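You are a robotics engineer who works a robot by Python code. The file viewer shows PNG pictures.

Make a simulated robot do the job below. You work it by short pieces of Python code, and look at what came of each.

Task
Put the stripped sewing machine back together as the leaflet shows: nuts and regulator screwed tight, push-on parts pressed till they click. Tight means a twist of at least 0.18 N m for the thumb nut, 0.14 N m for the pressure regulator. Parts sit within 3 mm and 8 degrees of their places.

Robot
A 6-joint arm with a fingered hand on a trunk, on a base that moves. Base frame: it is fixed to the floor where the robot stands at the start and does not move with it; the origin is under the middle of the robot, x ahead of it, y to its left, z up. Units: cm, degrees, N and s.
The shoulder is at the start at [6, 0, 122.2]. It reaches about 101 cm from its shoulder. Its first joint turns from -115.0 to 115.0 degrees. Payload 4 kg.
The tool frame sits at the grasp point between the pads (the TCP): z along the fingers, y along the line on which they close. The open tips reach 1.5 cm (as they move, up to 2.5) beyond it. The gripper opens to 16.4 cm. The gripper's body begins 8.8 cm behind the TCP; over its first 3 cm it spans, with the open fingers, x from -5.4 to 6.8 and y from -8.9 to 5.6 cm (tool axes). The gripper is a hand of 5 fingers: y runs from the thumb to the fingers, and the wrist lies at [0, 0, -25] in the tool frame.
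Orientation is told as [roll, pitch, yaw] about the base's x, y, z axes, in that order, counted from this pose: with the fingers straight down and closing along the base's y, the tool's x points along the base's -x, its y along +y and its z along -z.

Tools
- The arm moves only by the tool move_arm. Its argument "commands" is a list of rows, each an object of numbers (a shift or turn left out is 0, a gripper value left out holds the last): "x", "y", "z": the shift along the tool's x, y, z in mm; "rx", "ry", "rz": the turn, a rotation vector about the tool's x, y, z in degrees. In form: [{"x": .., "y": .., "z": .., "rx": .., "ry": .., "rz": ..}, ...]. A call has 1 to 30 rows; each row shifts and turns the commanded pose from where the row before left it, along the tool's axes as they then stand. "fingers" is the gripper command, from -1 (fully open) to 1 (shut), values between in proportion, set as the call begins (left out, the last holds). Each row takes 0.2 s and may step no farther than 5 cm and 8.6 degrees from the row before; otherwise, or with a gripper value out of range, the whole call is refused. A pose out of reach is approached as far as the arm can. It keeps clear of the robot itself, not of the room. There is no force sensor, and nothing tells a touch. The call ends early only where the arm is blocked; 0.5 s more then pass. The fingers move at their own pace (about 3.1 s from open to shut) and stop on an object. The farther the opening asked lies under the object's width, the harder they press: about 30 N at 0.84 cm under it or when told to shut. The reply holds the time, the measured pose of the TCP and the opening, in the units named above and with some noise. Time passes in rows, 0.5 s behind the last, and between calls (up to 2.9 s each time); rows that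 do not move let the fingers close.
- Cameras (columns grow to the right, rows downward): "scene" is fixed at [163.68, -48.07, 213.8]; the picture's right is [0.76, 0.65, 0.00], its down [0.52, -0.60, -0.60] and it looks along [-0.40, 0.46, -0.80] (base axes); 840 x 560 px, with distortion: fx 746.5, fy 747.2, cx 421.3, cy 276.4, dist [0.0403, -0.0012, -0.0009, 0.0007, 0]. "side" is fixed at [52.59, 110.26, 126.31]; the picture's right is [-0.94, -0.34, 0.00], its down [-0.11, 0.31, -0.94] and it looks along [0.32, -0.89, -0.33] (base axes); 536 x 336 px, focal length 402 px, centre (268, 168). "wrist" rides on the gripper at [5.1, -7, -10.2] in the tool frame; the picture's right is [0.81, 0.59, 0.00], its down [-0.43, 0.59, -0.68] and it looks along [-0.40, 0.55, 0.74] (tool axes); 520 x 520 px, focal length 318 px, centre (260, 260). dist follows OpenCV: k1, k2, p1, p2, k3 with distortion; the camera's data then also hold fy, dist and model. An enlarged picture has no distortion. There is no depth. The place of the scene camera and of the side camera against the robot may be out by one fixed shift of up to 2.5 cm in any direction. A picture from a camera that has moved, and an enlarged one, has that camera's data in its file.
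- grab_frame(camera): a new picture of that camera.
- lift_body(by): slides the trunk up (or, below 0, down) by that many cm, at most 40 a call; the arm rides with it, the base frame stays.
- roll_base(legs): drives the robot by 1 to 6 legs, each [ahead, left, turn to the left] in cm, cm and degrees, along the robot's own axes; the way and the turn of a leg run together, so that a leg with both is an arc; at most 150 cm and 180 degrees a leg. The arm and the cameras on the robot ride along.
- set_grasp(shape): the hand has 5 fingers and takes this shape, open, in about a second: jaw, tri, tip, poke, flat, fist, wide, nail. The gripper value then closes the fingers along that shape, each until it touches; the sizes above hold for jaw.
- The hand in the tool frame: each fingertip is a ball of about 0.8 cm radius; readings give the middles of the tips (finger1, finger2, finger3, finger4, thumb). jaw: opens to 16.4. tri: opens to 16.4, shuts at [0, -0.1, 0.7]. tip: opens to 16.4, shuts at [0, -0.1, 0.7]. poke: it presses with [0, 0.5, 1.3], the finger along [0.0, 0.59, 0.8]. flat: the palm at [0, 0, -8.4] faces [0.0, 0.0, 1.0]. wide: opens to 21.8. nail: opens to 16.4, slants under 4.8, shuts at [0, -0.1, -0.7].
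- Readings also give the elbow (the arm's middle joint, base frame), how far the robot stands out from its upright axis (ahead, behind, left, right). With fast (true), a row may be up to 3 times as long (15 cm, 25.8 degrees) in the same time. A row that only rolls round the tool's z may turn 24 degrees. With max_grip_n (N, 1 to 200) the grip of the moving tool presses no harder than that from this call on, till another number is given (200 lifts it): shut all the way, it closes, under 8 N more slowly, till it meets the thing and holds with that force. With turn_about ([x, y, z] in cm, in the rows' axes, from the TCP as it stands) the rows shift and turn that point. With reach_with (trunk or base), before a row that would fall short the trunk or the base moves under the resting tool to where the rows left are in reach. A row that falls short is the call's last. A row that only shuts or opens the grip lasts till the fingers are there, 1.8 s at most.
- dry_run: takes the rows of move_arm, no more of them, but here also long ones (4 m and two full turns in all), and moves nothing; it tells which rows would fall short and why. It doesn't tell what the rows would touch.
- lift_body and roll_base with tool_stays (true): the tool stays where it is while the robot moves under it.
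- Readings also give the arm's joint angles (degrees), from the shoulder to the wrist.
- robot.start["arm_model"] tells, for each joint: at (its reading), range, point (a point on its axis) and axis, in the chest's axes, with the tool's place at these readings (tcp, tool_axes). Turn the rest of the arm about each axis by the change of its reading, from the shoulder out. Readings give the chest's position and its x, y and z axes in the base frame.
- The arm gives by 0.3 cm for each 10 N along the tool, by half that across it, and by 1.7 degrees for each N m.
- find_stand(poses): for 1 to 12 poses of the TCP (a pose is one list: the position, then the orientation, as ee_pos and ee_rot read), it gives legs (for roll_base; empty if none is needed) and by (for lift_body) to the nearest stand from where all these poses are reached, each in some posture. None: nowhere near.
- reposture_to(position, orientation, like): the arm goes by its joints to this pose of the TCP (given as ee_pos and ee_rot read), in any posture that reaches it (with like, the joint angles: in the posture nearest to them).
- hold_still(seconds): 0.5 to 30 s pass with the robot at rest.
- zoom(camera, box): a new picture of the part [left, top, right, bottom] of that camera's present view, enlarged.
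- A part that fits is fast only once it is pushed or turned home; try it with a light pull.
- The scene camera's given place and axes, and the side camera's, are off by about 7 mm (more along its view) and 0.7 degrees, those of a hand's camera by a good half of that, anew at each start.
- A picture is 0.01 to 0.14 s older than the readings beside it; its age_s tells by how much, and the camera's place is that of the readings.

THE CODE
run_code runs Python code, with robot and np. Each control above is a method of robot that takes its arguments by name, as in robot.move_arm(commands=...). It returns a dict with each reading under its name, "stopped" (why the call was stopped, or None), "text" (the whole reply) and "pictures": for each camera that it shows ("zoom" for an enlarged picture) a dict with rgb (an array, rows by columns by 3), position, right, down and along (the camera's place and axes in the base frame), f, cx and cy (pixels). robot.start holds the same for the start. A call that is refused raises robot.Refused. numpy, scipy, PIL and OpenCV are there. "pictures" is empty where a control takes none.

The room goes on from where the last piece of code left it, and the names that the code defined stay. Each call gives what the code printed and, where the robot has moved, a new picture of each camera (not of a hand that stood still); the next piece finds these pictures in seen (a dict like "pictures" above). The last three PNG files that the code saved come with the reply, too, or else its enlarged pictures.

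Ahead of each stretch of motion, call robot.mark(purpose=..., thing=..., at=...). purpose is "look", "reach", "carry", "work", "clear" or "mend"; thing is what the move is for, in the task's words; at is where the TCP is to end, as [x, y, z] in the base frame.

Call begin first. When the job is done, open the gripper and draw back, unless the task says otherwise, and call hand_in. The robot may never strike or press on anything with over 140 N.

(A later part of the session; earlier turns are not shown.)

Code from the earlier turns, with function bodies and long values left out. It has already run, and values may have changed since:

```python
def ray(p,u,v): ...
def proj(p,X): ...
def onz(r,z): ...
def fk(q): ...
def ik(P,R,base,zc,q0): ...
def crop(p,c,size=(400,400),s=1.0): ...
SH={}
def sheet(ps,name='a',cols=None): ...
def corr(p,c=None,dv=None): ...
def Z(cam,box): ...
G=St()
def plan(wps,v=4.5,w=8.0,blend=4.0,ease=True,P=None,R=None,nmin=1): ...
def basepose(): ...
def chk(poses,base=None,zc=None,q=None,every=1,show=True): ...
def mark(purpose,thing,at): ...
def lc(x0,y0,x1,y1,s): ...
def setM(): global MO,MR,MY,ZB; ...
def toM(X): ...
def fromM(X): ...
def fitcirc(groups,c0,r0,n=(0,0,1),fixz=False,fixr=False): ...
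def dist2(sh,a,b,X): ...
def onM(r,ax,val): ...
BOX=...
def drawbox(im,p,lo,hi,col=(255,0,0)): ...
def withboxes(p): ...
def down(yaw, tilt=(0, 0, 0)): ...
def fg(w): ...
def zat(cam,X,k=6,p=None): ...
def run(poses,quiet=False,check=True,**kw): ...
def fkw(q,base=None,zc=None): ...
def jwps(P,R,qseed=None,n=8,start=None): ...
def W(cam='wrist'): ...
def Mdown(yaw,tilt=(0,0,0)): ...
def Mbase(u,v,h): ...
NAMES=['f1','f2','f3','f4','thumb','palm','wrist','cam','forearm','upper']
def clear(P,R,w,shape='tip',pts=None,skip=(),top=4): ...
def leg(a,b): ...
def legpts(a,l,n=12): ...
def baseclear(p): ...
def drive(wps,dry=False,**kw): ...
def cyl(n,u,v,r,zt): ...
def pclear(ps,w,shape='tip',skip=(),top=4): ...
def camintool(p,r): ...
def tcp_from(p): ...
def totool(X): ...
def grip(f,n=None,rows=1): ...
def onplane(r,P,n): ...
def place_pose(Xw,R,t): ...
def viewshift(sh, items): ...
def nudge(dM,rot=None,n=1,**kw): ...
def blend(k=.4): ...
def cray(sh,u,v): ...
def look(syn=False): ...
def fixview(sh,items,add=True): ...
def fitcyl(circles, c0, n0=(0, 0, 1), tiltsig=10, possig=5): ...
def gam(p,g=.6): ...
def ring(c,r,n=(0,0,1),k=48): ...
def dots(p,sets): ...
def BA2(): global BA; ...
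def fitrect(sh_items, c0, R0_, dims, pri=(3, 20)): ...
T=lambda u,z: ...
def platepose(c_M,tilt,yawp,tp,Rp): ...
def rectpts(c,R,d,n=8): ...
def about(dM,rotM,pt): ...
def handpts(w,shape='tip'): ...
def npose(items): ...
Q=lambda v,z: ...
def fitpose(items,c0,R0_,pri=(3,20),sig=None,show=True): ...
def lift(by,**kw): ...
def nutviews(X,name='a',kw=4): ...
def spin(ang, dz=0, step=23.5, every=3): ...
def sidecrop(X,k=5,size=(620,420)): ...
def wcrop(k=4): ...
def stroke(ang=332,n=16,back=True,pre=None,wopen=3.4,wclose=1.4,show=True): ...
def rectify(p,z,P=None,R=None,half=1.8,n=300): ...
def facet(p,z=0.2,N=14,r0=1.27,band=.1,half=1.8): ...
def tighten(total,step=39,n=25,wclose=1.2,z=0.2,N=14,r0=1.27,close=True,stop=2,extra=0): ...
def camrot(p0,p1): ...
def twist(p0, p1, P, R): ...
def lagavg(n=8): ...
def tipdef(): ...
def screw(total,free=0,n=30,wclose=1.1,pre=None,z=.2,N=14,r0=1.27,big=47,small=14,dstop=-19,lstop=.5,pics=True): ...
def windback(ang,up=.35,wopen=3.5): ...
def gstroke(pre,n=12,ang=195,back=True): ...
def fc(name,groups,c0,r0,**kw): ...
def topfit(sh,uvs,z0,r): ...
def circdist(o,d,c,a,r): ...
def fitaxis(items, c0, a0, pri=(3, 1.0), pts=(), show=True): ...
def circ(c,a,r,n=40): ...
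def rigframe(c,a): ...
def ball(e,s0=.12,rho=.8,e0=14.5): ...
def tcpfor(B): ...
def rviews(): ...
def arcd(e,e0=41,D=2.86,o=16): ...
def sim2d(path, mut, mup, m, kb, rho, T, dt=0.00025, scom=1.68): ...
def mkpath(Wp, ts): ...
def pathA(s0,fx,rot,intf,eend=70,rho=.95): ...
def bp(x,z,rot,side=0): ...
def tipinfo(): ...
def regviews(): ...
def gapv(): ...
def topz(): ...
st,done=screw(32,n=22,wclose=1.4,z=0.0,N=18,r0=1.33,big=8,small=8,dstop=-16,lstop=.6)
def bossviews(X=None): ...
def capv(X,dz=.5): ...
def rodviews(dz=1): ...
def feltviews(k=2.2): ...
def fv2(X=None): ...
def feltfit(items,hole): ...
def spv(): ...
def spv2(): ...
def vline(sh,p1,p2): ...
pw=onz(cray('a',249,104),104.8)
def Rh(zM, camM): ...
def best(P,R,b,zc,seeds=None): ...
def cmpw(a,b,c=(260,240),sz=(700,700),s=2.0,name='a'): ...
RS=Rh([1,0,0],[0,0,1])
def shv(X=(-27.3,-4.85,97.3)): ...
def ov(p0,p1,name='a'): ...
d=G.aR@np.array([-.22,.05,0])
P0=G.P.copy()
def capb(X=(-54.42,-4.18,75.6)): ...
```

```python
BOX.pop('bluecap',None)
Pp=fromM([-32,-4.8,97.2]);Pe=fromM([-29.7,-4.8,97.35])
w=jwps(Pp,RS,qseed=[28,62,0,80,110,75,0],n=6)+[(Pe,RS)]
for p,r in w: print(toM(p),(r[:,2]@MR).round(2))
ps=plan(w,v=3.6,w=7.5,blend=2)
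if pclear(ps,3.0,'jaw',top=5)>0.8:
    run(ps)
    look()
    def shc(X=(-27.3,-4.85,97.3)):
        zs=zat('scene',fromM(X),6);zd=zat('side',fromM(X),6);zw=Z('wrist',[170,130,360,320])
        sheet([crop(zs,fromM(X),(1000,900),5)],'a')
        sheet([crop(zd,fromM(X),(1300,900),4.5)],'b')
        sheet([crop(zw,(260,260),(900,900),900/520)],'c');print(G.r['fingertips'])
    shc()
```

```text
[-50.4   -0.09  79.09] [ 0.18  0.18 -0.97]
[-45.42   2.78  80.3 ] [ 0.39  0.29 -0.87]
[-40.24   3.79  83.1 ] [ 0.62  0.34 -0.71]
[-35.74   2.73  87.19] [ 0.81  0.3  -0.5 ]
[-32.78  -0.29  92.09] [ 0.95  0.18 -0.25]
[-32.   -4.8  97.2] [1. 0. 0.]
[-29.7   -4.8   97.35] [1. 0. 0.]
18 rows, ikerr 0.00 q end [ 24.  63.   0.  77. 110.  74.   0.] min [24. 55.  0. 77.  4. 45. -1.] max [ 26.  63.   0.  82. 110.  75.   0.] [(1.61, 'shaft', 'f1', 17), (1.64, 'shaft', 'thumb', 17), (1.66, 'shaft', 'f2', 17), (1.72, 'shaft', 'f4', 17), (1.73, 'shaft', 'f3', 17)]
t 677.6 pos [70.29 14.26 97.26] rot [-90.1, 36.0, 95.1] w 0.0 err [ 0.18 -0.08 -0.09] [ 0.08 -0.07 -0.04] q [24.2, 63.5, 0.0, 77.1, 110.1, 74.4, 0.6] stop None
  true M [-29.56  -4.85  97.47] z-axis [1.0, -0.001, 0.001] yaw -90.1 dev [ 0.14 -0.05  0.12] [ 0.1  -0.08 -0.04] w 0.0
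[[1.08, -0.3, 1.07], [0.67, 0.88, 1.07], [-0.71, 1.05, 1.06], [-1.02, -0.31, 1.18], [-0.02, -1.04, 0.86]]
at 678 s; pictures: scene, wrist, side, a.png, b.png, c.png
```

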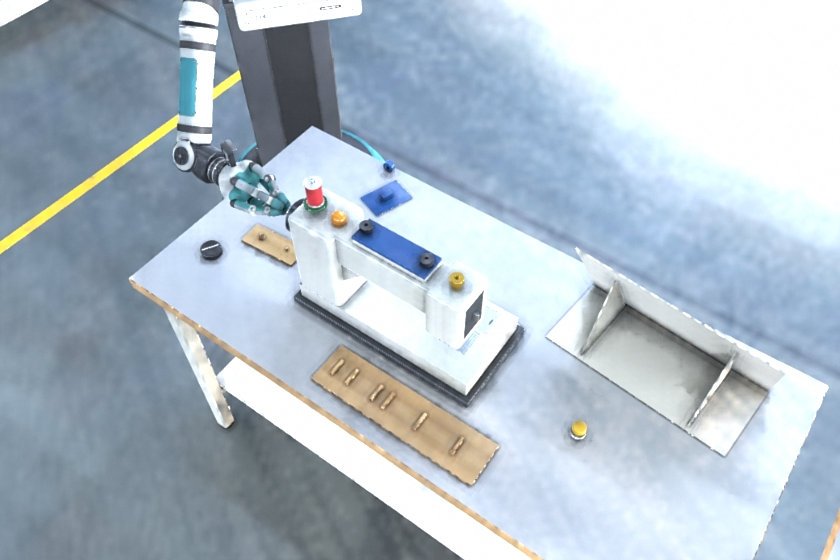

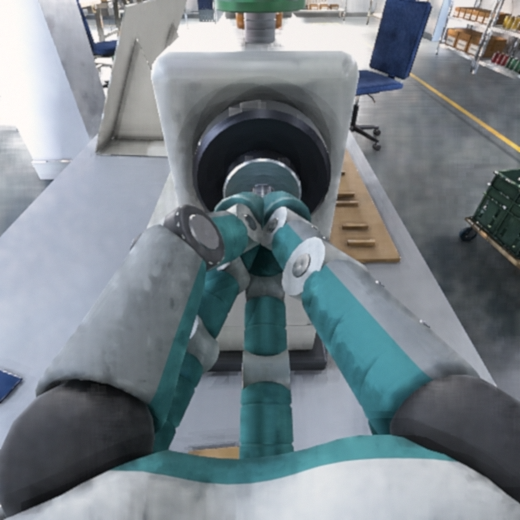

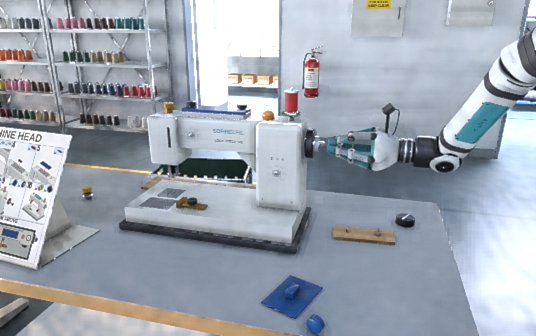

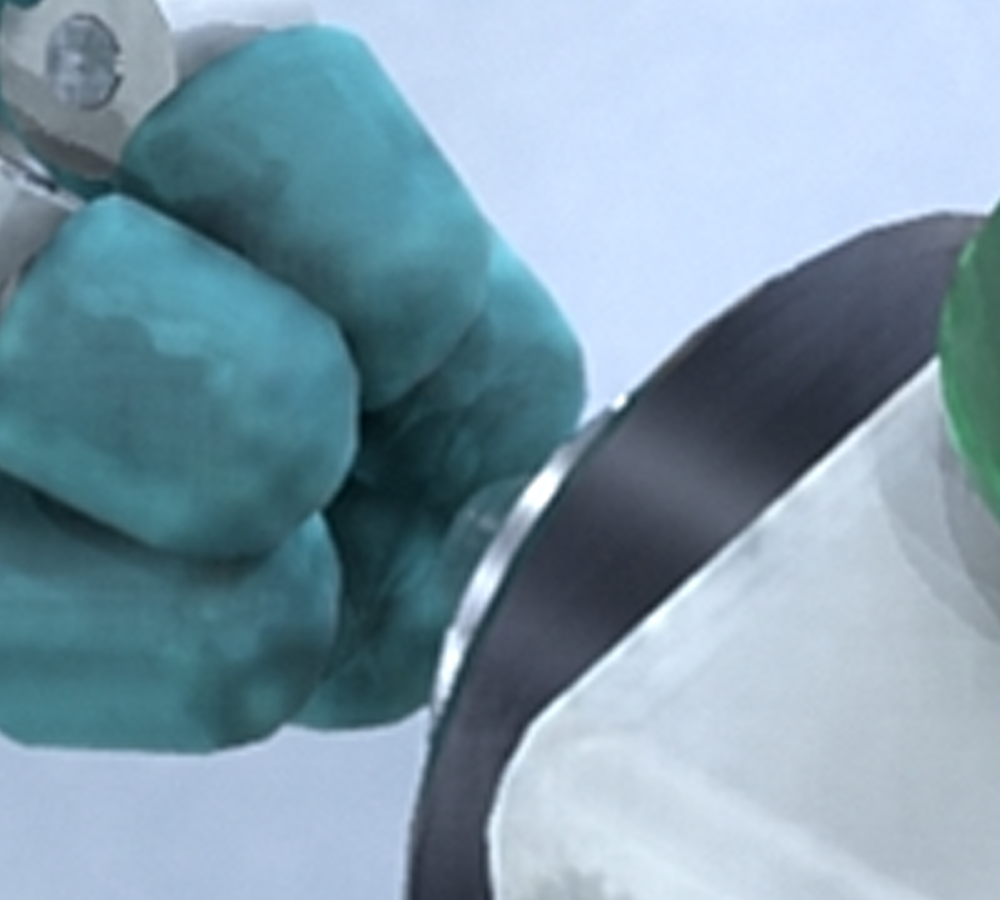

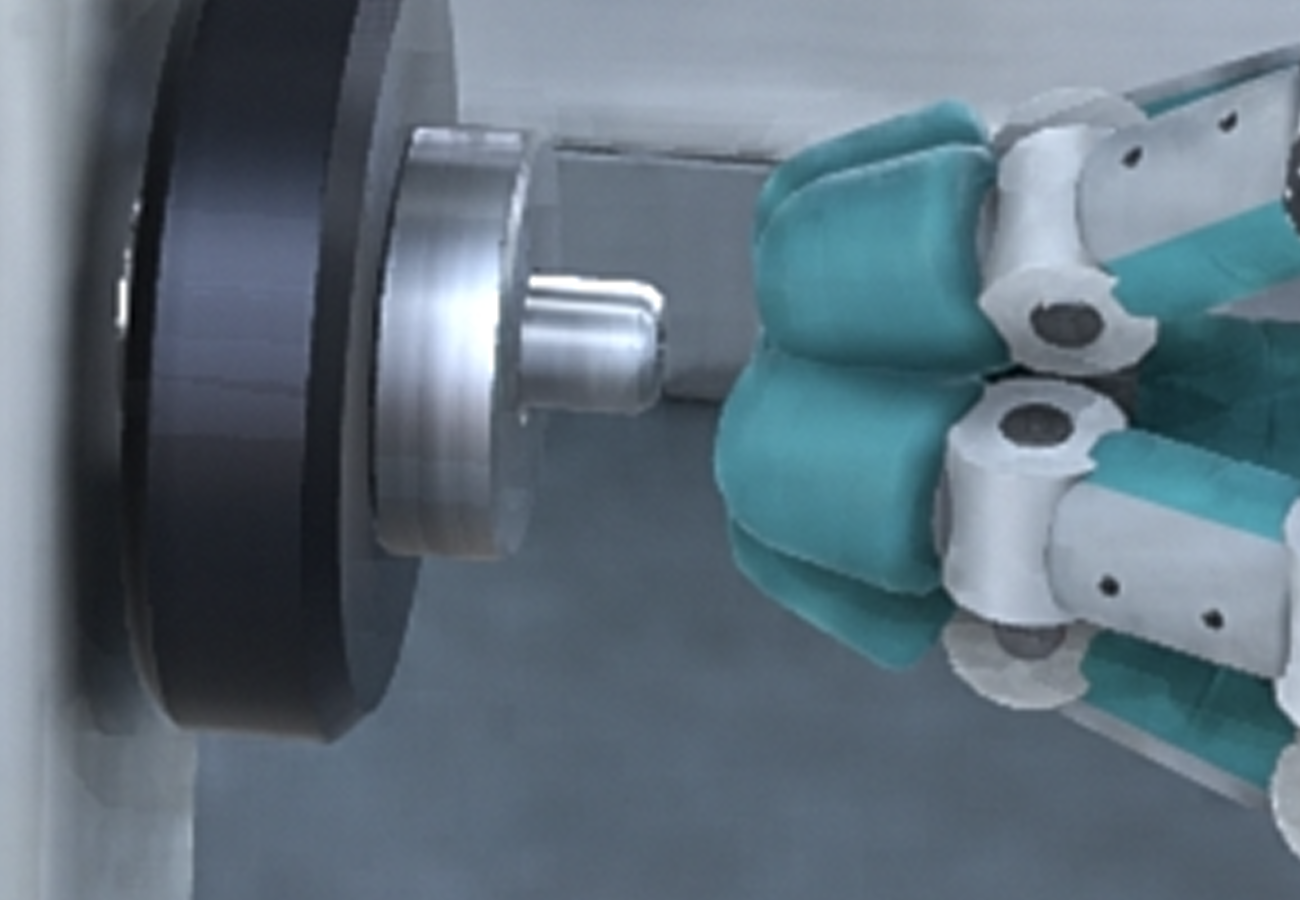

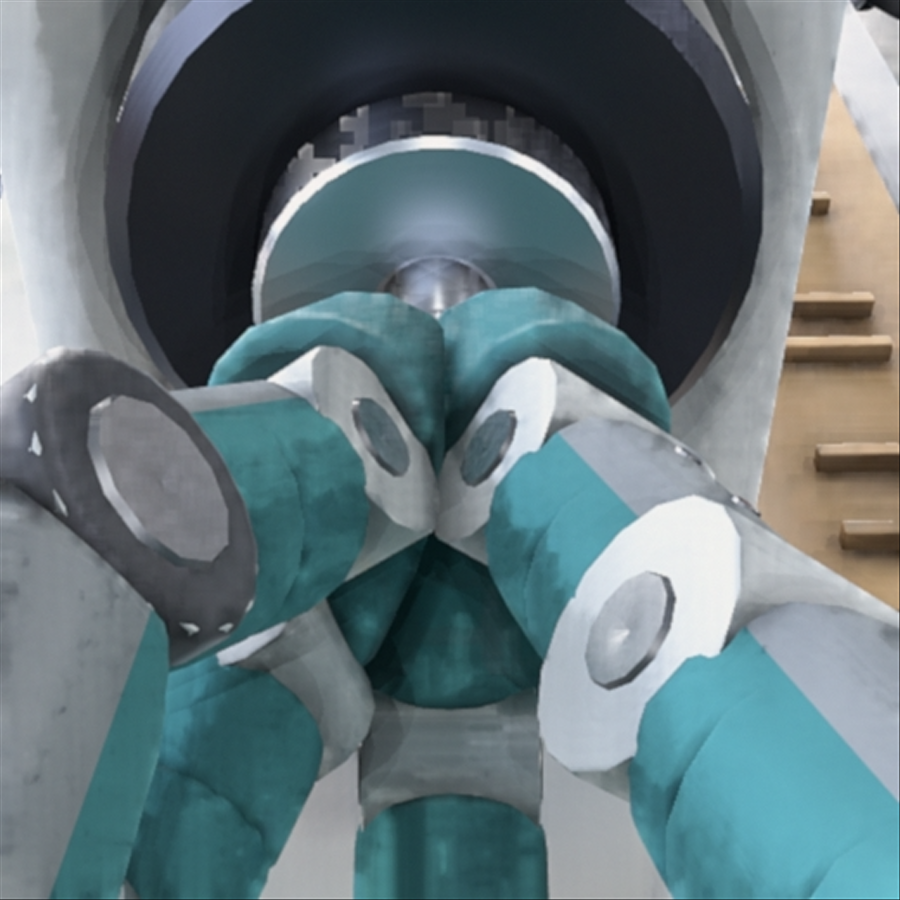

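```python
sc1=W('scene');si1=W('side')
print(toM(onz(ray(corr(sc1),389,166),76.2)),toM(onz(ray(corr(si1),315,324),76.2)))
X=onz(ray(corr(si1),315,324),76.2)
sheet([sc1,si1],'a',2)
sheet([zat('scene',X,6),zat('side',X,6)],'b',2)
```

```text
[-31.36  34.83  76.2 ] [-31.35  34.54  76.2 ]
at 679 s; pictures: a.png, b.png
```

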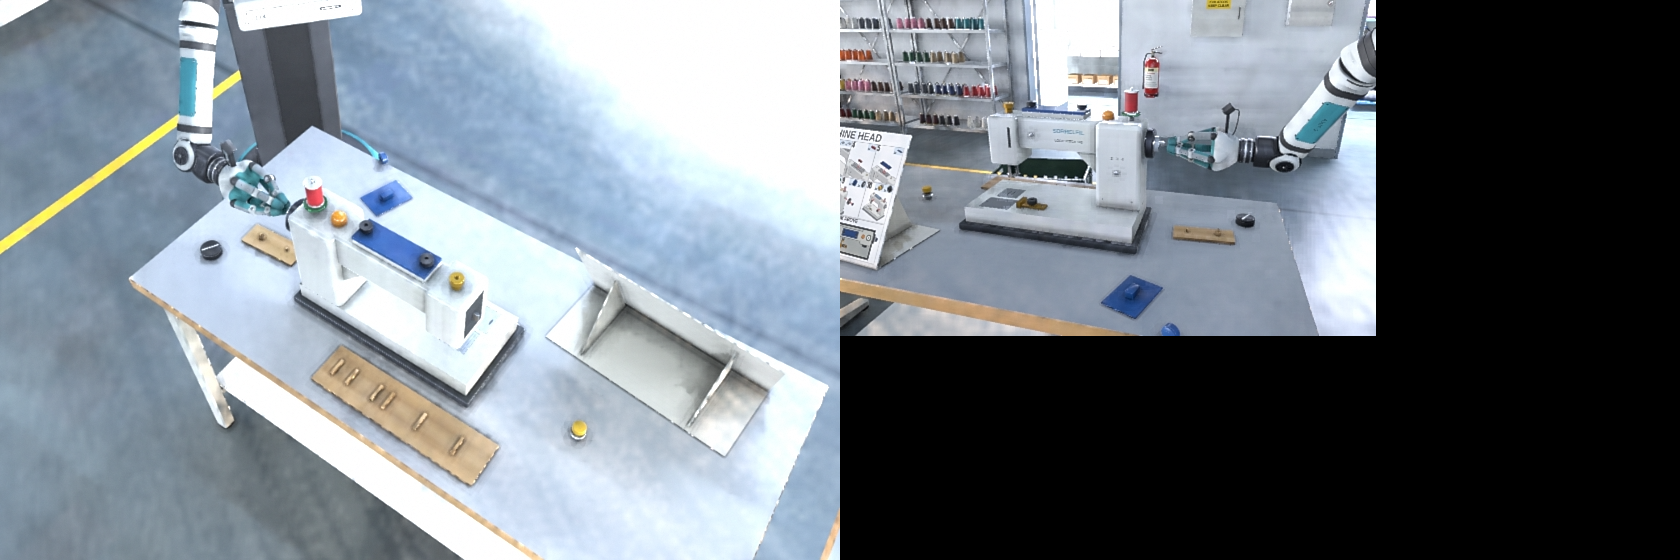

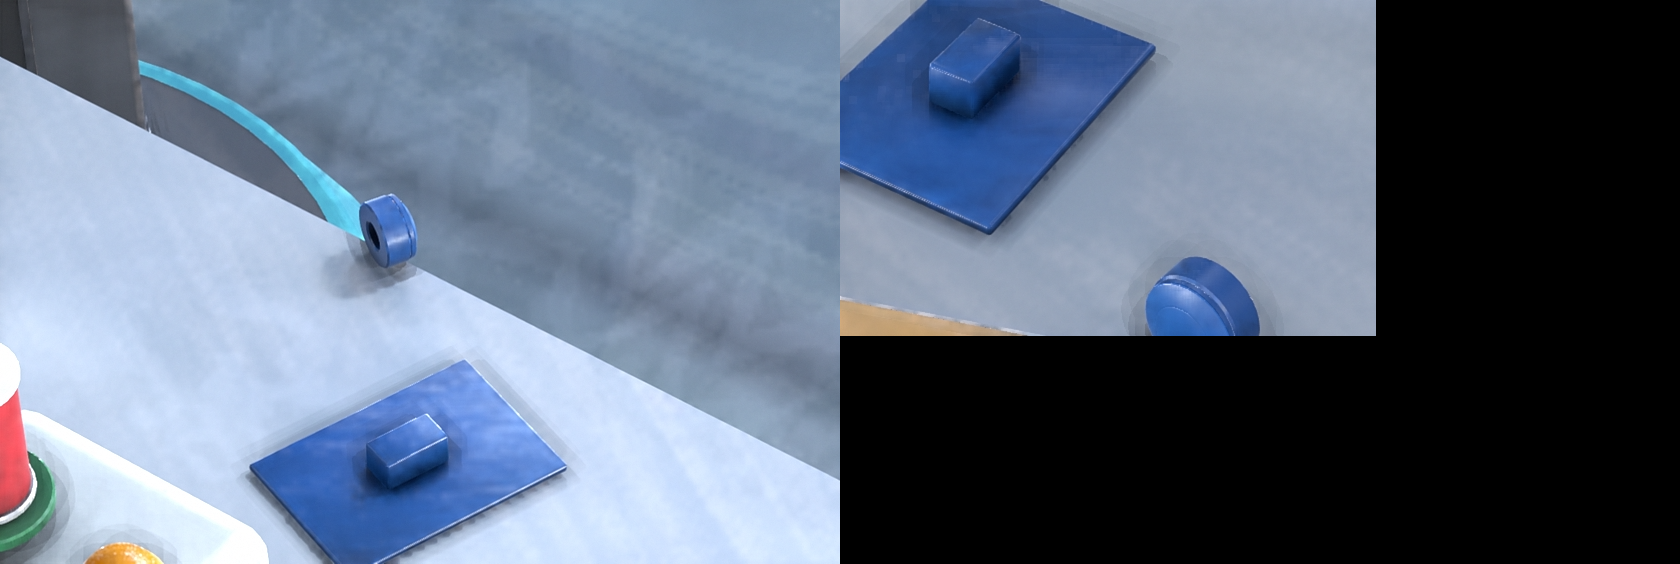

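```python
sc2=W('scene');si2=W('side')
sheet([sc2,si2],'a',2)
sheet([Z('scene',[300,60,580,247]),zat('side',X,4)],'b',2)
```

```text
at 679 s; pictures: a.png, b.png
```

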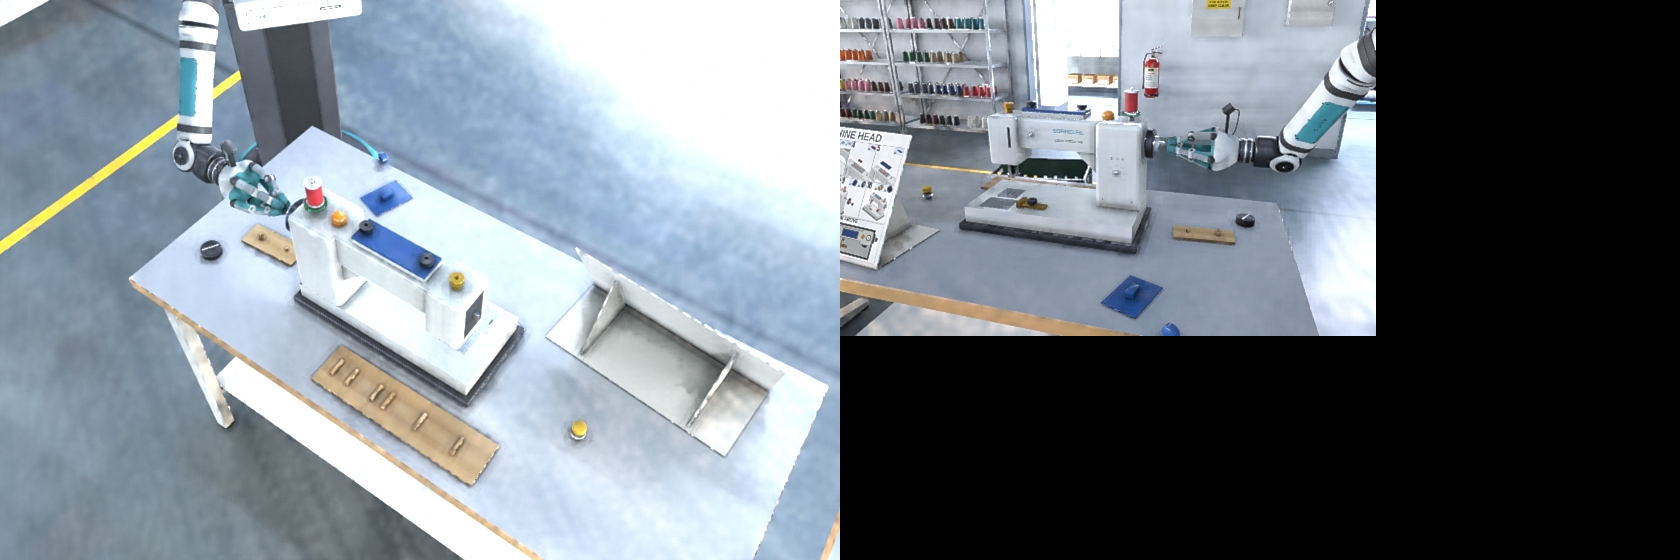

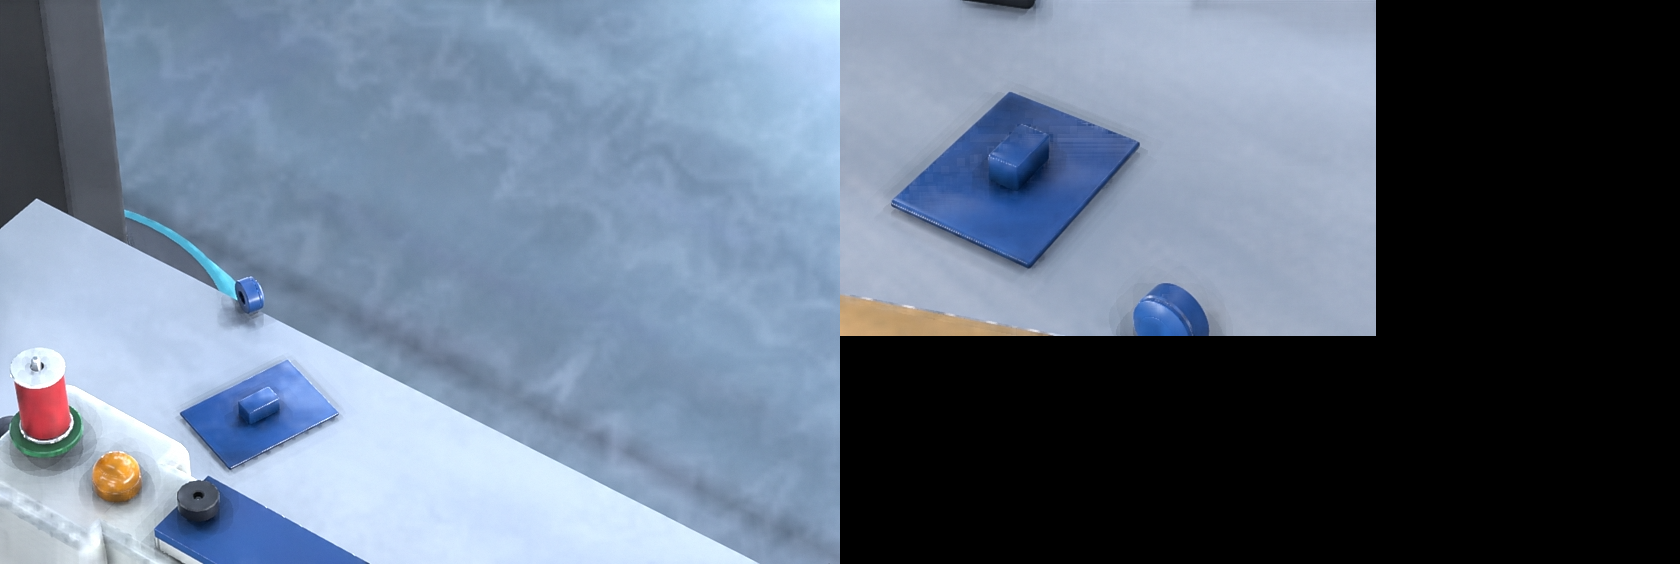

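```python
X0=fromM([-33.5,36,76.2])
zs=zat('scene',X0,6);zd=zat('side',X0,6)
sheet([crop(zs,(388,232) if False else proj(corr(zs),X0),(1000,900),8)],'a')
sheet([crop(zd,(362,290),(1000,700),6)],'b')
S=handpts(2.0,'jaw');print(NAMES)
for j in range(5): print(S[S[:,4]==j][:,:4].round(2).tolist())
```

```text
['f1', 'f2', 'f3', 'f4', 'thumb', 'palm', 'wrist', 'cam', 'forearm', 'upper']
[[4.09, -1.33, -8.3, 1.3], [4.27, -1.39, -7.37, 1.29], [4.46, -1.45, -6.45, 1.28], [4.65, -1.51, -5.52, 1.27], [4.83, -1.57, -4.6, 1.26], [5.02, -1.63, -3.67, 1.25], [5.02, -1.63, -3.67, 1.25], [4.65, -1.51, -3.1, 1.22], [4.29, -1.39, -2.53, 1.19], [3.92, -1.27, -1.95, 1.16], [3.56, -1.16, -1.38, 1.13], [3.19, -1.04, -0.81, 1.1], [3.19, -1.04, -0.81, 1.1], [2.89, -0.94, -0.51, 1.08], [2.6, -0.84, -0.21, 1.05], [2.3, -0.75, 0.1, 1.03], [2.01, -0.65, 0.4, 1.0], [1.71, -0.56, 0.7, 0.98]]
[[2.53, 3.48, -8.3, 1.3], [2.64, 3.64, -7.37, 1.29], [2.76, 3.79, -6.45, 1.28], [2.87, 3.95, -5.52, 1.27], [2.99, 4.11, -4.6, 1.26], [3.1, 4.27, -3.67, 1.25], [3.1, 4.27, -3.67, 1.25], [2.87, 3.96, -3.1, 1.22], [2.65, 3.65, -2.53, 1.19], [2.42, 3.34, -1.95, 1.16], [2.2, 3.02, -1.38, 1.13], [1.97, 2.71, -0.81, 1.1], [1.97, 2.71, -0.81, 1.1], [1.79, 2.46, -0.51, 1.08], [1.61, 2.21, -0.21, 1.05], [1.42, 1.96, 0.1, 1.03], [1.24, 1.71, 0.4, 1.0], [1.06, 1.46, 0.7, 0.98]]
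[[-2.53, 3.48, -8.3, 1.3], [-2.64, 3.64, -7.37, 1.29], [-2.76, 3.79, -6.45, 1.28], [-2.87, 3.95, -5.52, 1.27], [-2.99, 4.11, -4.6, 1.26], [-3.1, 4.27, -3.67, 1.25], [-3.1, 4.27, -3.67, 1.25], [-2.87, 3.96, -3.1, 1.22], [-2.65, 3.65, -2.53, 1.19], [-2.42, 3.34, -1.95, 1.16], [-2.2, 3.02, -1.38, 1.13], [-1.97, 2.71, -0.81, 1.1], [-1.97, 2.71, -0.81, 1.1], [-1.79, 2.46, -0.51, 1.08], [-1.61, 2.21, -0.21, 1.05], [-1.42, 1.96, 0.1, 1.03], [-1.24, 1.71, 0.4, 1.0], [-1.06, 1.46, 0.7, 0.98]]
[[-4.09, -1.33, -8.3, 1.3], [-4.27, -1.39, -7.37, 1.29], [-4.46, -1.45, -6.45, 1.28], [-4.65, -1.51, -5.52, 1.27], [-4.83, -1.57, -4.6, 1.26], [-5.02, -1.63, -3.67, 1.25], [-5.02, -1.63, -3.67, 1.25], [-4.65, -1.51, -3.1, 1.22], [-4.29, -1.39, -2.53, 1.19], [-3.92, -1.27, -1.95, 1.16], [-3.56, -1.16, -1.38, 1.13], [-3.19, -1.04, -0.81, 1.1], [-3.19, -1.04, -0.81, 1.1], [-2.89, -0.94, -0.51, 1.08], [-2.6, -0.84, -0.21, 1.05], [-2.3, -0.75, 0.1, 1.03], [-2.01, -0.65, 0.4, 1.0], [-1.71, -0.56, 0.7, 0.98]]
[[-0.0, -4.3, -8.3, 1.3], [-0.0, -4.5, -7.37, 1.29], [-0.0, -4.69, -6.45, 1.28], [-0.0, -4.88, -5.52, 1.27], [-0.0, -5.08, -4.6, 1.26], [-0.0, -5.28, -3.67, 1.25], [-0.0, -5.28, -3.67, 1.25], [-0.0, -4.89, -3.1, 1.22], [-0.0, -4.51, -2.53, 1.19], [-0.0, -4.12, -1.95, 1.16], [-0.0, -3.74, -1.38, 1.13], [-0.0, -3.35, -0.81, 1.1], [-0.0, -3.35, -0.81, 1.1], [-0.0, -3.04, -0.51, 1.08], [-0.0, -2.73, -0.21, 1.05], [-0.0, -2.42, 0.1, 1.03], [-0.0, -2.11, 0.4, 1.0], [-0.0, -1.8, 0.7, 0.98]]
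at 679 s; pictures: a.png, b.png
```

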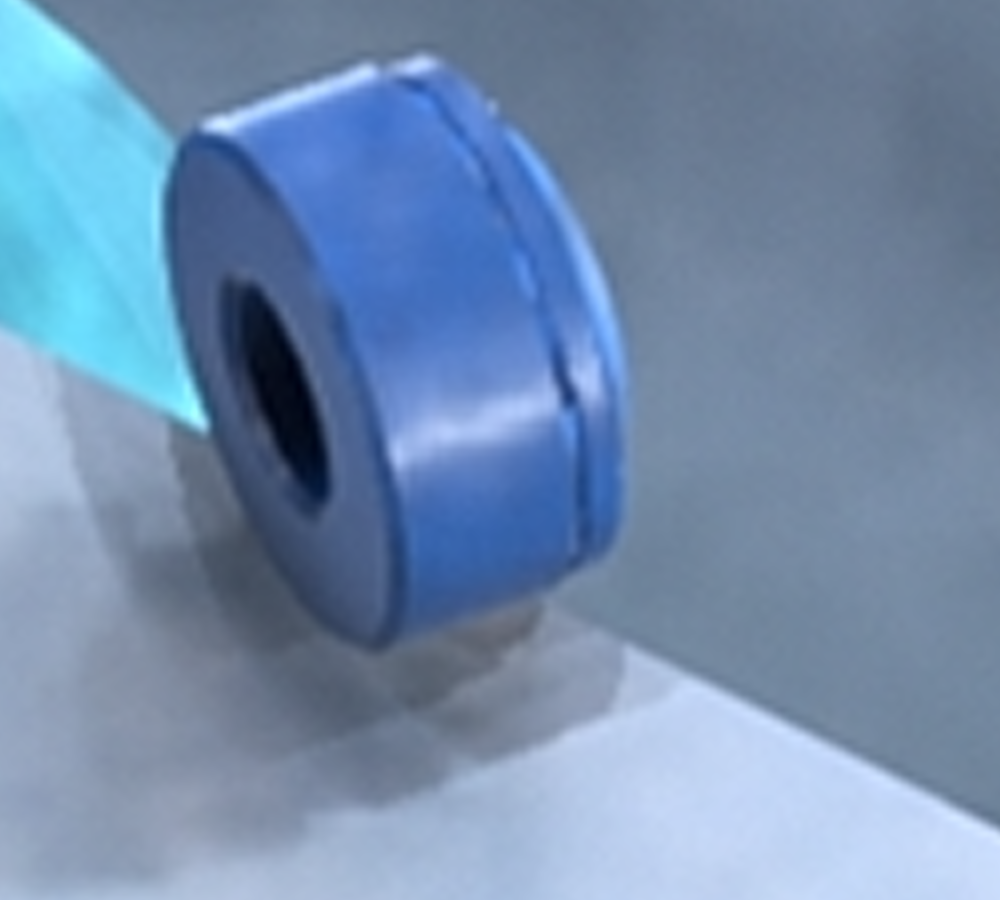

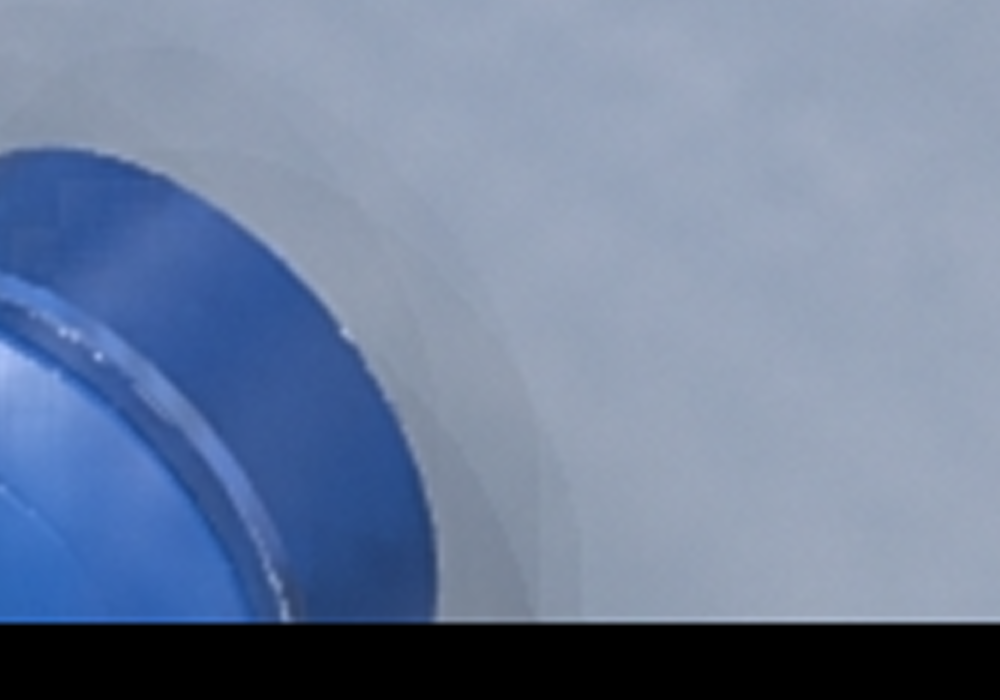

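```python
it=[('a',[(205,128),(165,210),(180,330),(230,490),(300,610),(375,650),(408,560),(385,420),(330,270),(265,165)],0,1.46),
    ('a',[(385,72),(470,160),(530,280),(565,400),(582,500),(570,570)],1.08,1.46),
    ('b',[(50,148),(170,180),(270,250),(345,330),(410,440),(438,570)],0,1.46)]
cb,ab=fitaxis(it,fromM([-33.8,35.6,76.21]),MR@np.array([.65,.75,0]),pri=([3,3,.03],1.),pts=[('a',(275,395),0)])
for uv in[(0,330),(200,430),(600,630),(1000,830)]: print('edge',toM(onz(cray('a',*uv),74.75)))
print('centre',toM(cb+ab*.7))
def slip(ps,base=None,zc=None,q=None,start=None,dt=.2):
    # integral of the velocity-product acceleration at the pads, in tool axes (cm/s)
    b,z=basepose();base=b if base is None else base;zc=z if zc is None else zc
    q=np.array(G.r['joint angles'] if q is None else q,float)
    if start is not None: q=ik(*start,base,zc,q)[0]
    qs=[q]+[x[0] for x in chk(ps,base,zc,q,show=False)];tot=np.zeros(3)
    def pt(q): p,r,_=fk(q);return p+r[:,2]*.75,r
    for a,c in zip(qs,qs[1:]):
        m=(a+c)/2;d=(c-a)/2
        acc=(pt(m+d)[0]+pt(m-d)[0]-2*pt(m)[0])/(dt/2)**2
        tot+=-pt(m)[1].T@acc*dt
    return tot
L=[(p,r) for p,r,_ in G.log[-1:]]
st=(fromM([-54.39,-4.32,79.53]),Mdown(26))
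print('cap swing',slip(ps,q=[24,54,0,82,0,43,0],start=st))
b_,z_=basepose();st=(fromM([-53.85,28.1,91.93]),Mdown(51.2))
w=jwps(fromM([-34,-4.9,94.6]),RS,qseed=[30,62,0,80,110,75,0],n=8,start=st) if False else None
q0=np.array([0.2,9.3,0,136.4,0,34,-2]);q1=np.array([28,65.3,0,79.2,107.7,77.8,-2.3])
w=[fkw(q0+(q1-q0)*t)[:2] for t in np.linspace(0,1,9)[1:]]
pw=plan(w,v=3.6,w=7.5,P=fkw(q0)[0],R=fkw(q0)[1]);print(len(pw),'wheel swing',slip(pw,q=q0))
```

```text
axis c [-34.75  35.71  76.16] dir [0.741, 0.541, 0.399] azim 36.1 elev 23.5 res 0.410
edge [-37.31  36.34  74.75]
edge [-35.92  36.35  74.75]
edge [-33.17  36.37  74.75]
Traceback (most recent call last):
  File "code364", line 5, in <module>
    for uv in[(0,330),(200,430),(600,630),(1000,830)]: print('edge',toM(onz(cray('a',*uv),74.75)))
                                                                            ~~~~^^^^^^^^^
  File "code55", line 4, in cray
    p,uu,vv=sp(sh,u,v);o,d=ray(p if p.get('corr') else corr(p),uu,vv)
            ~~^^^^^^^^
  File "code8", line 19, in sp
    ps,cols,w,h=SH[name];i=int(v//h)*cols+int(u//w);return ps[i],u%w,v%h
                                                           ~~^^^
IndexError: list index out of range
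at 679 s; pictures: none, as the robot has not moved
```

```python
cb=onz(cray('a',275,395),76.21);print(toM(cb))
for az in(30,50,70):
    a0=MR@np.array([np.cos(np.radians(az)),np.sin(np.radians(az)),0])
    c_,a_=fitaxis(it[:2],cb,a0,pri=([3,3,.03],1.),pts=[('a',(275,395),0)])
cb,ab=c_,a_
print('centre',toM(cb+ab*.7))
print('side check');fc('b',[('b',it[2][1])],cb,1.46,n=ab,fixz=76.21,fixr=1.46)
def slip(ps,base=None,zc=None,q=None,start=None,dt=.2):
    b,z=basepose();base=b if base is None else base;zc=z if zc is None else zc
    q=np.array(G.r['joint angles'] if q is None else q,float)
    q=ik(*(start or (G.P,G.R)),base,zc,q)[0]
    qs=[q]+[x[0] for x in chk(ps,base,zc,q,show=False)];tot=np.zeros(3)
    def pt(q): p,r,_=fk(q);return p+r[:,2]*.75,r
    for a,c in zip(qs,qs[1:]):
        m=(a+c)/2;d=(c-a)/2
        acc=(pt(m+d)[0]+pt(m-d)[0]-2*pt(m)[0])/(dt/2)**2
        tot+=-pt(m)[1].T@acc*dt
    return tot
st=(fromM([-54.39,-4.32,79.53]),Mdown(26))
print('cap swing',slip(ps,q=[24,54,0,82,0,43,0],start=st))
q0=np.array([0.2,9.3,0,136.4,0,34,-2]);q1=np.array([28,65.3,0,79.2,107.7,77.8,-2.3])
w=[fkw(q0+(q1-q0)*t)[:2] for t in np.linspace(0,1,9)[1:]]
pw=plan(w,v=3.6,w=7.5,P=fkw(q0)[0],R=fkw(q0)[1]);print(len(pw),'wheel swing',slip(pw,q=q0,start=fkw(q0)[:2]))
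```

```text
[-34.76  35.62  76.21]
  axis c [-34.73  35.67  76.21] dir [0.742, 0.535, 0.404] azim 35.8 elev 23.9 res 0.039
  axis c [-34.73  35.66  76.21] dir [0.441, 0.897, -0.037] azim 63.8 elev -2.1 res 0.037
  axis c [-34.73  35.66  76.21] dir [0.441, 0.897, -0.037] azim 63.8 elev -2.1 res 0.037
centre [-34.43  36.29  76.18]
side check
b [-34.53  35.57  76.39] 1.46 0.003
cap swing [ -8.53 -13.2   22.79]
20 wheel swing [ -1.   -14.46  22.35]
at 679 s; pictures: none, as the robot has not moved
```

```python
Cc=toM(cb+ab*.75);print(Cc)
BOX['table']=([-58.4,-28.8,70],[81.2,36.35,74.7])
Pb=G.P+MR@np.array([-2.5,0.6,0])
Pa=fromM([Cc[0],Cc[1],85]);Rr=Mdown(-26)
print(best(Pa,Rr,*basepose()))
w=[(Pb,G.R)]+jwps(Pa,Rr,qseed=[-22,30,0,110,0,35,98],n=7,start=(Pb,G.R))+[(fromM([Cc[0],Cc[1],81]),Rr)]
for p,r in w: print(toM(p),(r[:,2]@MR).round(2))
ps=plan(w,v=4.5,w=8,blend=3)
pclear(ps,6,'jaw',top=5)
```

```text
[-34.4   36.33  76.18]
[[-23.0, 34.0, 0.0, 112.0, -0.0, 34.0, 98.0]]
[-32.2   -4.2   97.35] [1. 0. 0.]
[-27.82   6.67  93.49] [ 0.94  0.26 -0.24]
[-26.93  16.51  89.89] [ 0.76  0.45 -0.46]
[-28.46  24.29  86.92] [ 0.53  0.54 -0.66]
[-31.06  29.63  84.87] [ 0.29  0.5  -0.81]
[-33.45  32.82  83.89] [ 0.1   0.38 -0.92]
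[-34.68  34.68  83.98] [ 0.    0.19 -0.98]
[-34.4   36.33  85.  ] [ 0.  0. -1.]
[-34.4   36.33  81.  ] [ 0.  0. -1.]
17 rows, ikerr 0.00 q end [-23.  39.   0. 111.  -0.  30.  98.] min [-23.  35.   0.  82.  -0.  30.  -0.] max [ 26.  61.   0. 111. 108.  76.  98.] [(2.31, 'shaft', 'f1', 1), (2.55, 'hub', 'f1', 1), (2.81, 'shaft', 'f2', 1), (2.88, 'hwheel', 'f1', 2), (2.91, 'hwheel', 'f2', 2)]
at 679 s; pictures: none, as the robot has not moved
```

```python
mark('mend','blue cap',fromM([Cc[0],Cc[1],76.7]))
run(ps,fingers=fg(5.6),max_grip_n=6)
look()
def capc(X,box=(170,110,360,300)):
    zw=Z('wrist',list(box))
    sheet([crop(zw,(260,260),(900,900),900/520)],'a')
    zd=zat('side',fromM(X),6);zs=zat('scene',fromM(X),6)
    sheet([crop(zs,proj(corr(zs),fromM(X)),(800,700),3),crop(zd,proj(corr(zd),fromM(X)),(900,700),2.2)],'b',2)
    print(G.r['fingertips'],G.r['ee_pos'])
capc(Cc)
```

```text
t 683.7 pos [61.53 54.76 80.82] rot [-0.2, -0.1, 159.1] w 5.57 err [-0.16 -0.12 -0.18] [ 0.22  0.02 -0.1 ] q [-22.2, 38.8, 0.0, 111.3, 0.5, 29.8, 97.3] stop None
  true M [-34.66  36.36  80.74] z-axis [-0.0, 0.003, -1.0] yaw -26.2 dev [-0.26  0.03 -0.26] [ 0.17  0.   -0.2 ] w 5.57
[[3.42, -1.14, 0.66], [2.08, 2.8, 0.71], [-2.12, 2.91, 0.73], [-3.37, -1.13, 0.69], [0.05, -3.64, 0.64]] [61.53, 54.76, 80.82]
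at 684 s; pictures: scene, wrist, side, a.png, b.png
```

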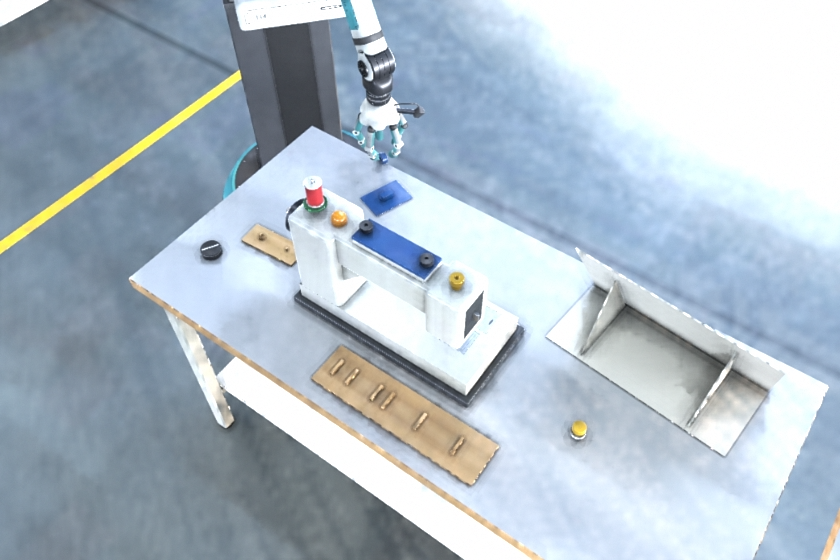

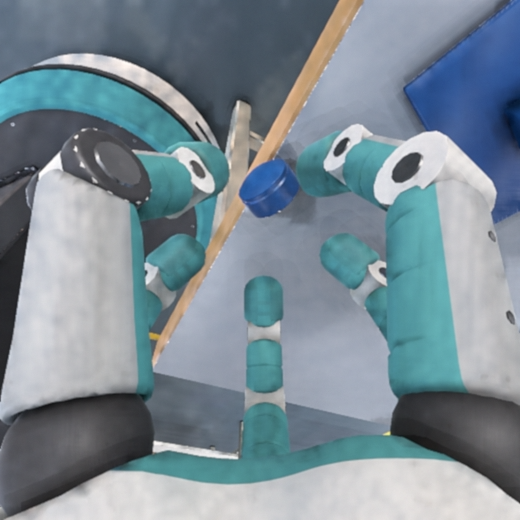

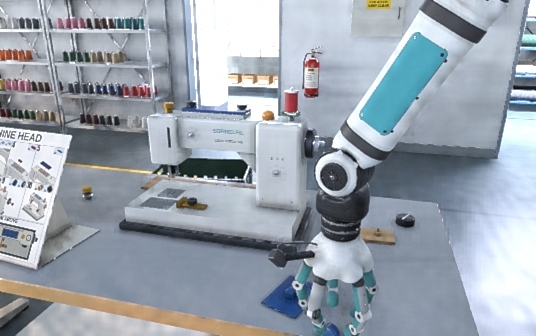

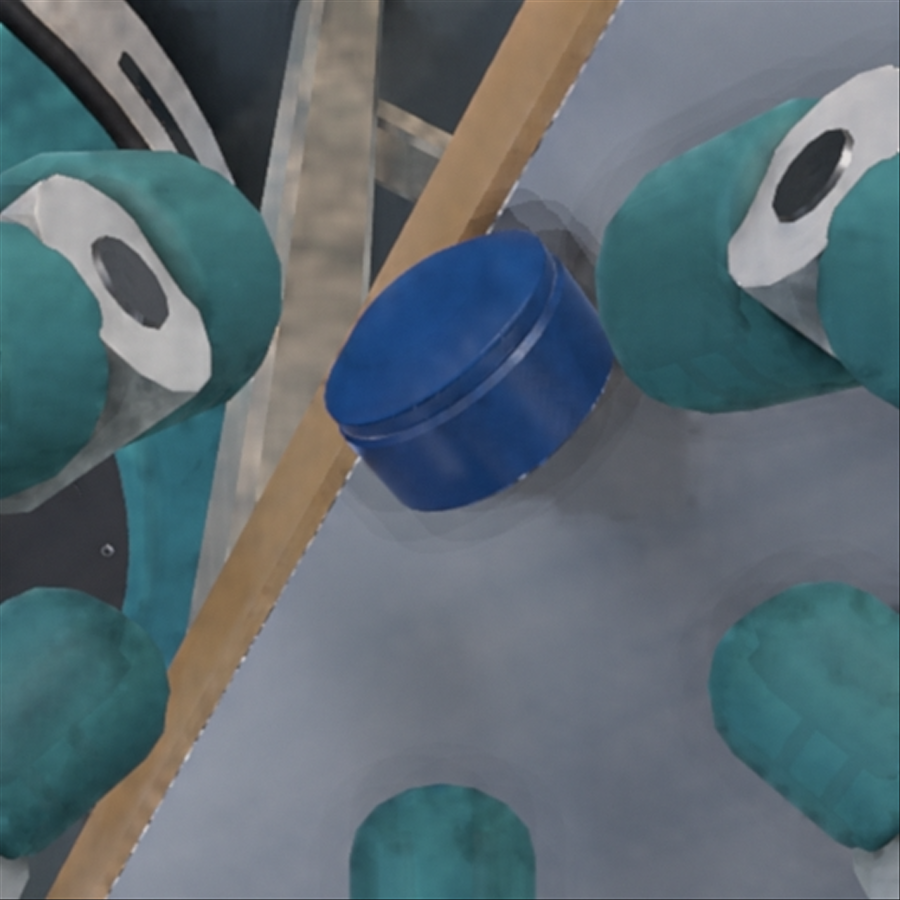

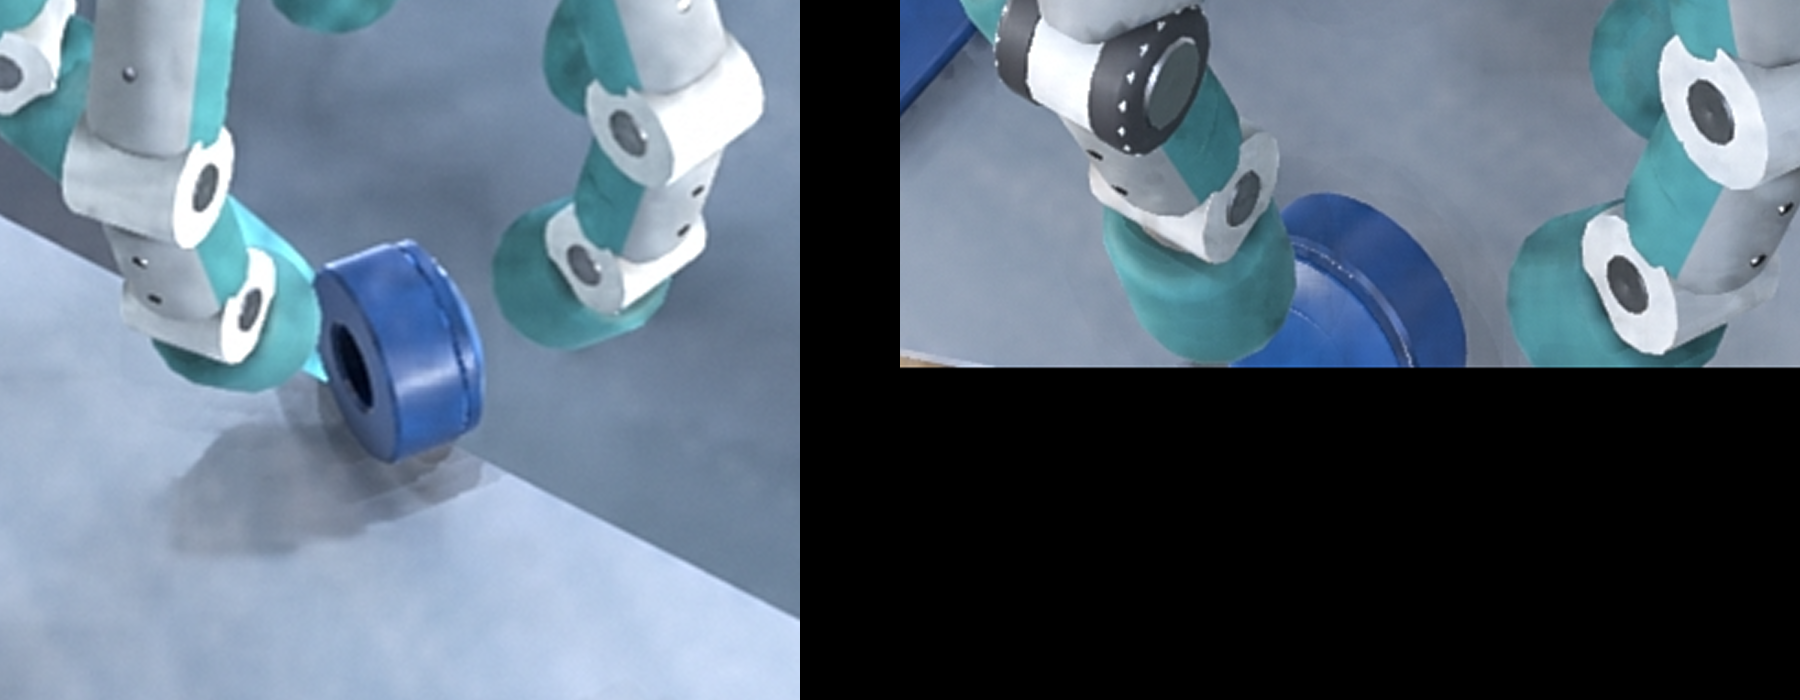

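```python
it=[('a',[(326,395),(520,232),(460,243),(380,290),(343,345)],1.33,1.42),('a',[(345,437),(380,446),(472,406),(548,322),(562,275)],1.06,1.46),('a',[(412,508),(450,510),(525,477),(595,405),(613,360)],0,1.46)]
c_,a_=fitaxis(it,cb,ab,pri=([3,3,.03],1.))
ct=G.aR.T@(c_+a_*.75-G.aP);print('centre',toM(c_+a_*.75),'tool',ct,G.aR.T@a_)
for uv in[(620,0),(500,210),(350,470),(110,895)]: print('edge',toM(onz(cray('a',*uv),74.75)))
```

```text
axis c [-34.64  35.61  76.23] dir [0.472, 0.88, 0.052] azim 61.8 elev 3.0 res 0.059
centre [-34.29  36.27  76.26] tool [ 0.38 -0.07  4.47] [ 0.03 -1.   -0.05]
edge [-30.6   36.37  74.75]
edge [-33.12  36.36  74.75]
edge [-37.03  36.36  74.75]
edge [-46.4   36.29  74.75]
at 684 s; pictures: none, as the robot has not moved
```

```python
d=G.aR@np.array([.58,.26,0]);P0=G.P.copy()
run([(P0+d*min(1,k*2.5)+[0,0,-4.05*k],G.R) for k in(.15,.4,.65,.85,1)],quiet=True)
look();capc(Cc,(170,130,360,320))
```

```text
true M [-34.03  35.76  76.92] z-axis [0.001, 0.001, -1.0] yaw -26.1 dev [-0.03 -0.08 -0.03] [ 0.09 -0.03 -0.06] w 5.57
[[3.42, -1.14, 0.66], [2.08, 2.8, 0.71], [-2.12, 2.91, 0.73], [-3.37, -1.13, 0.69], [0.05, -3.64, 0.64]] [62.17, 54.46, 76.85]
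at 685 s; pictures: scene, wrist, side, a.png, b.png
```

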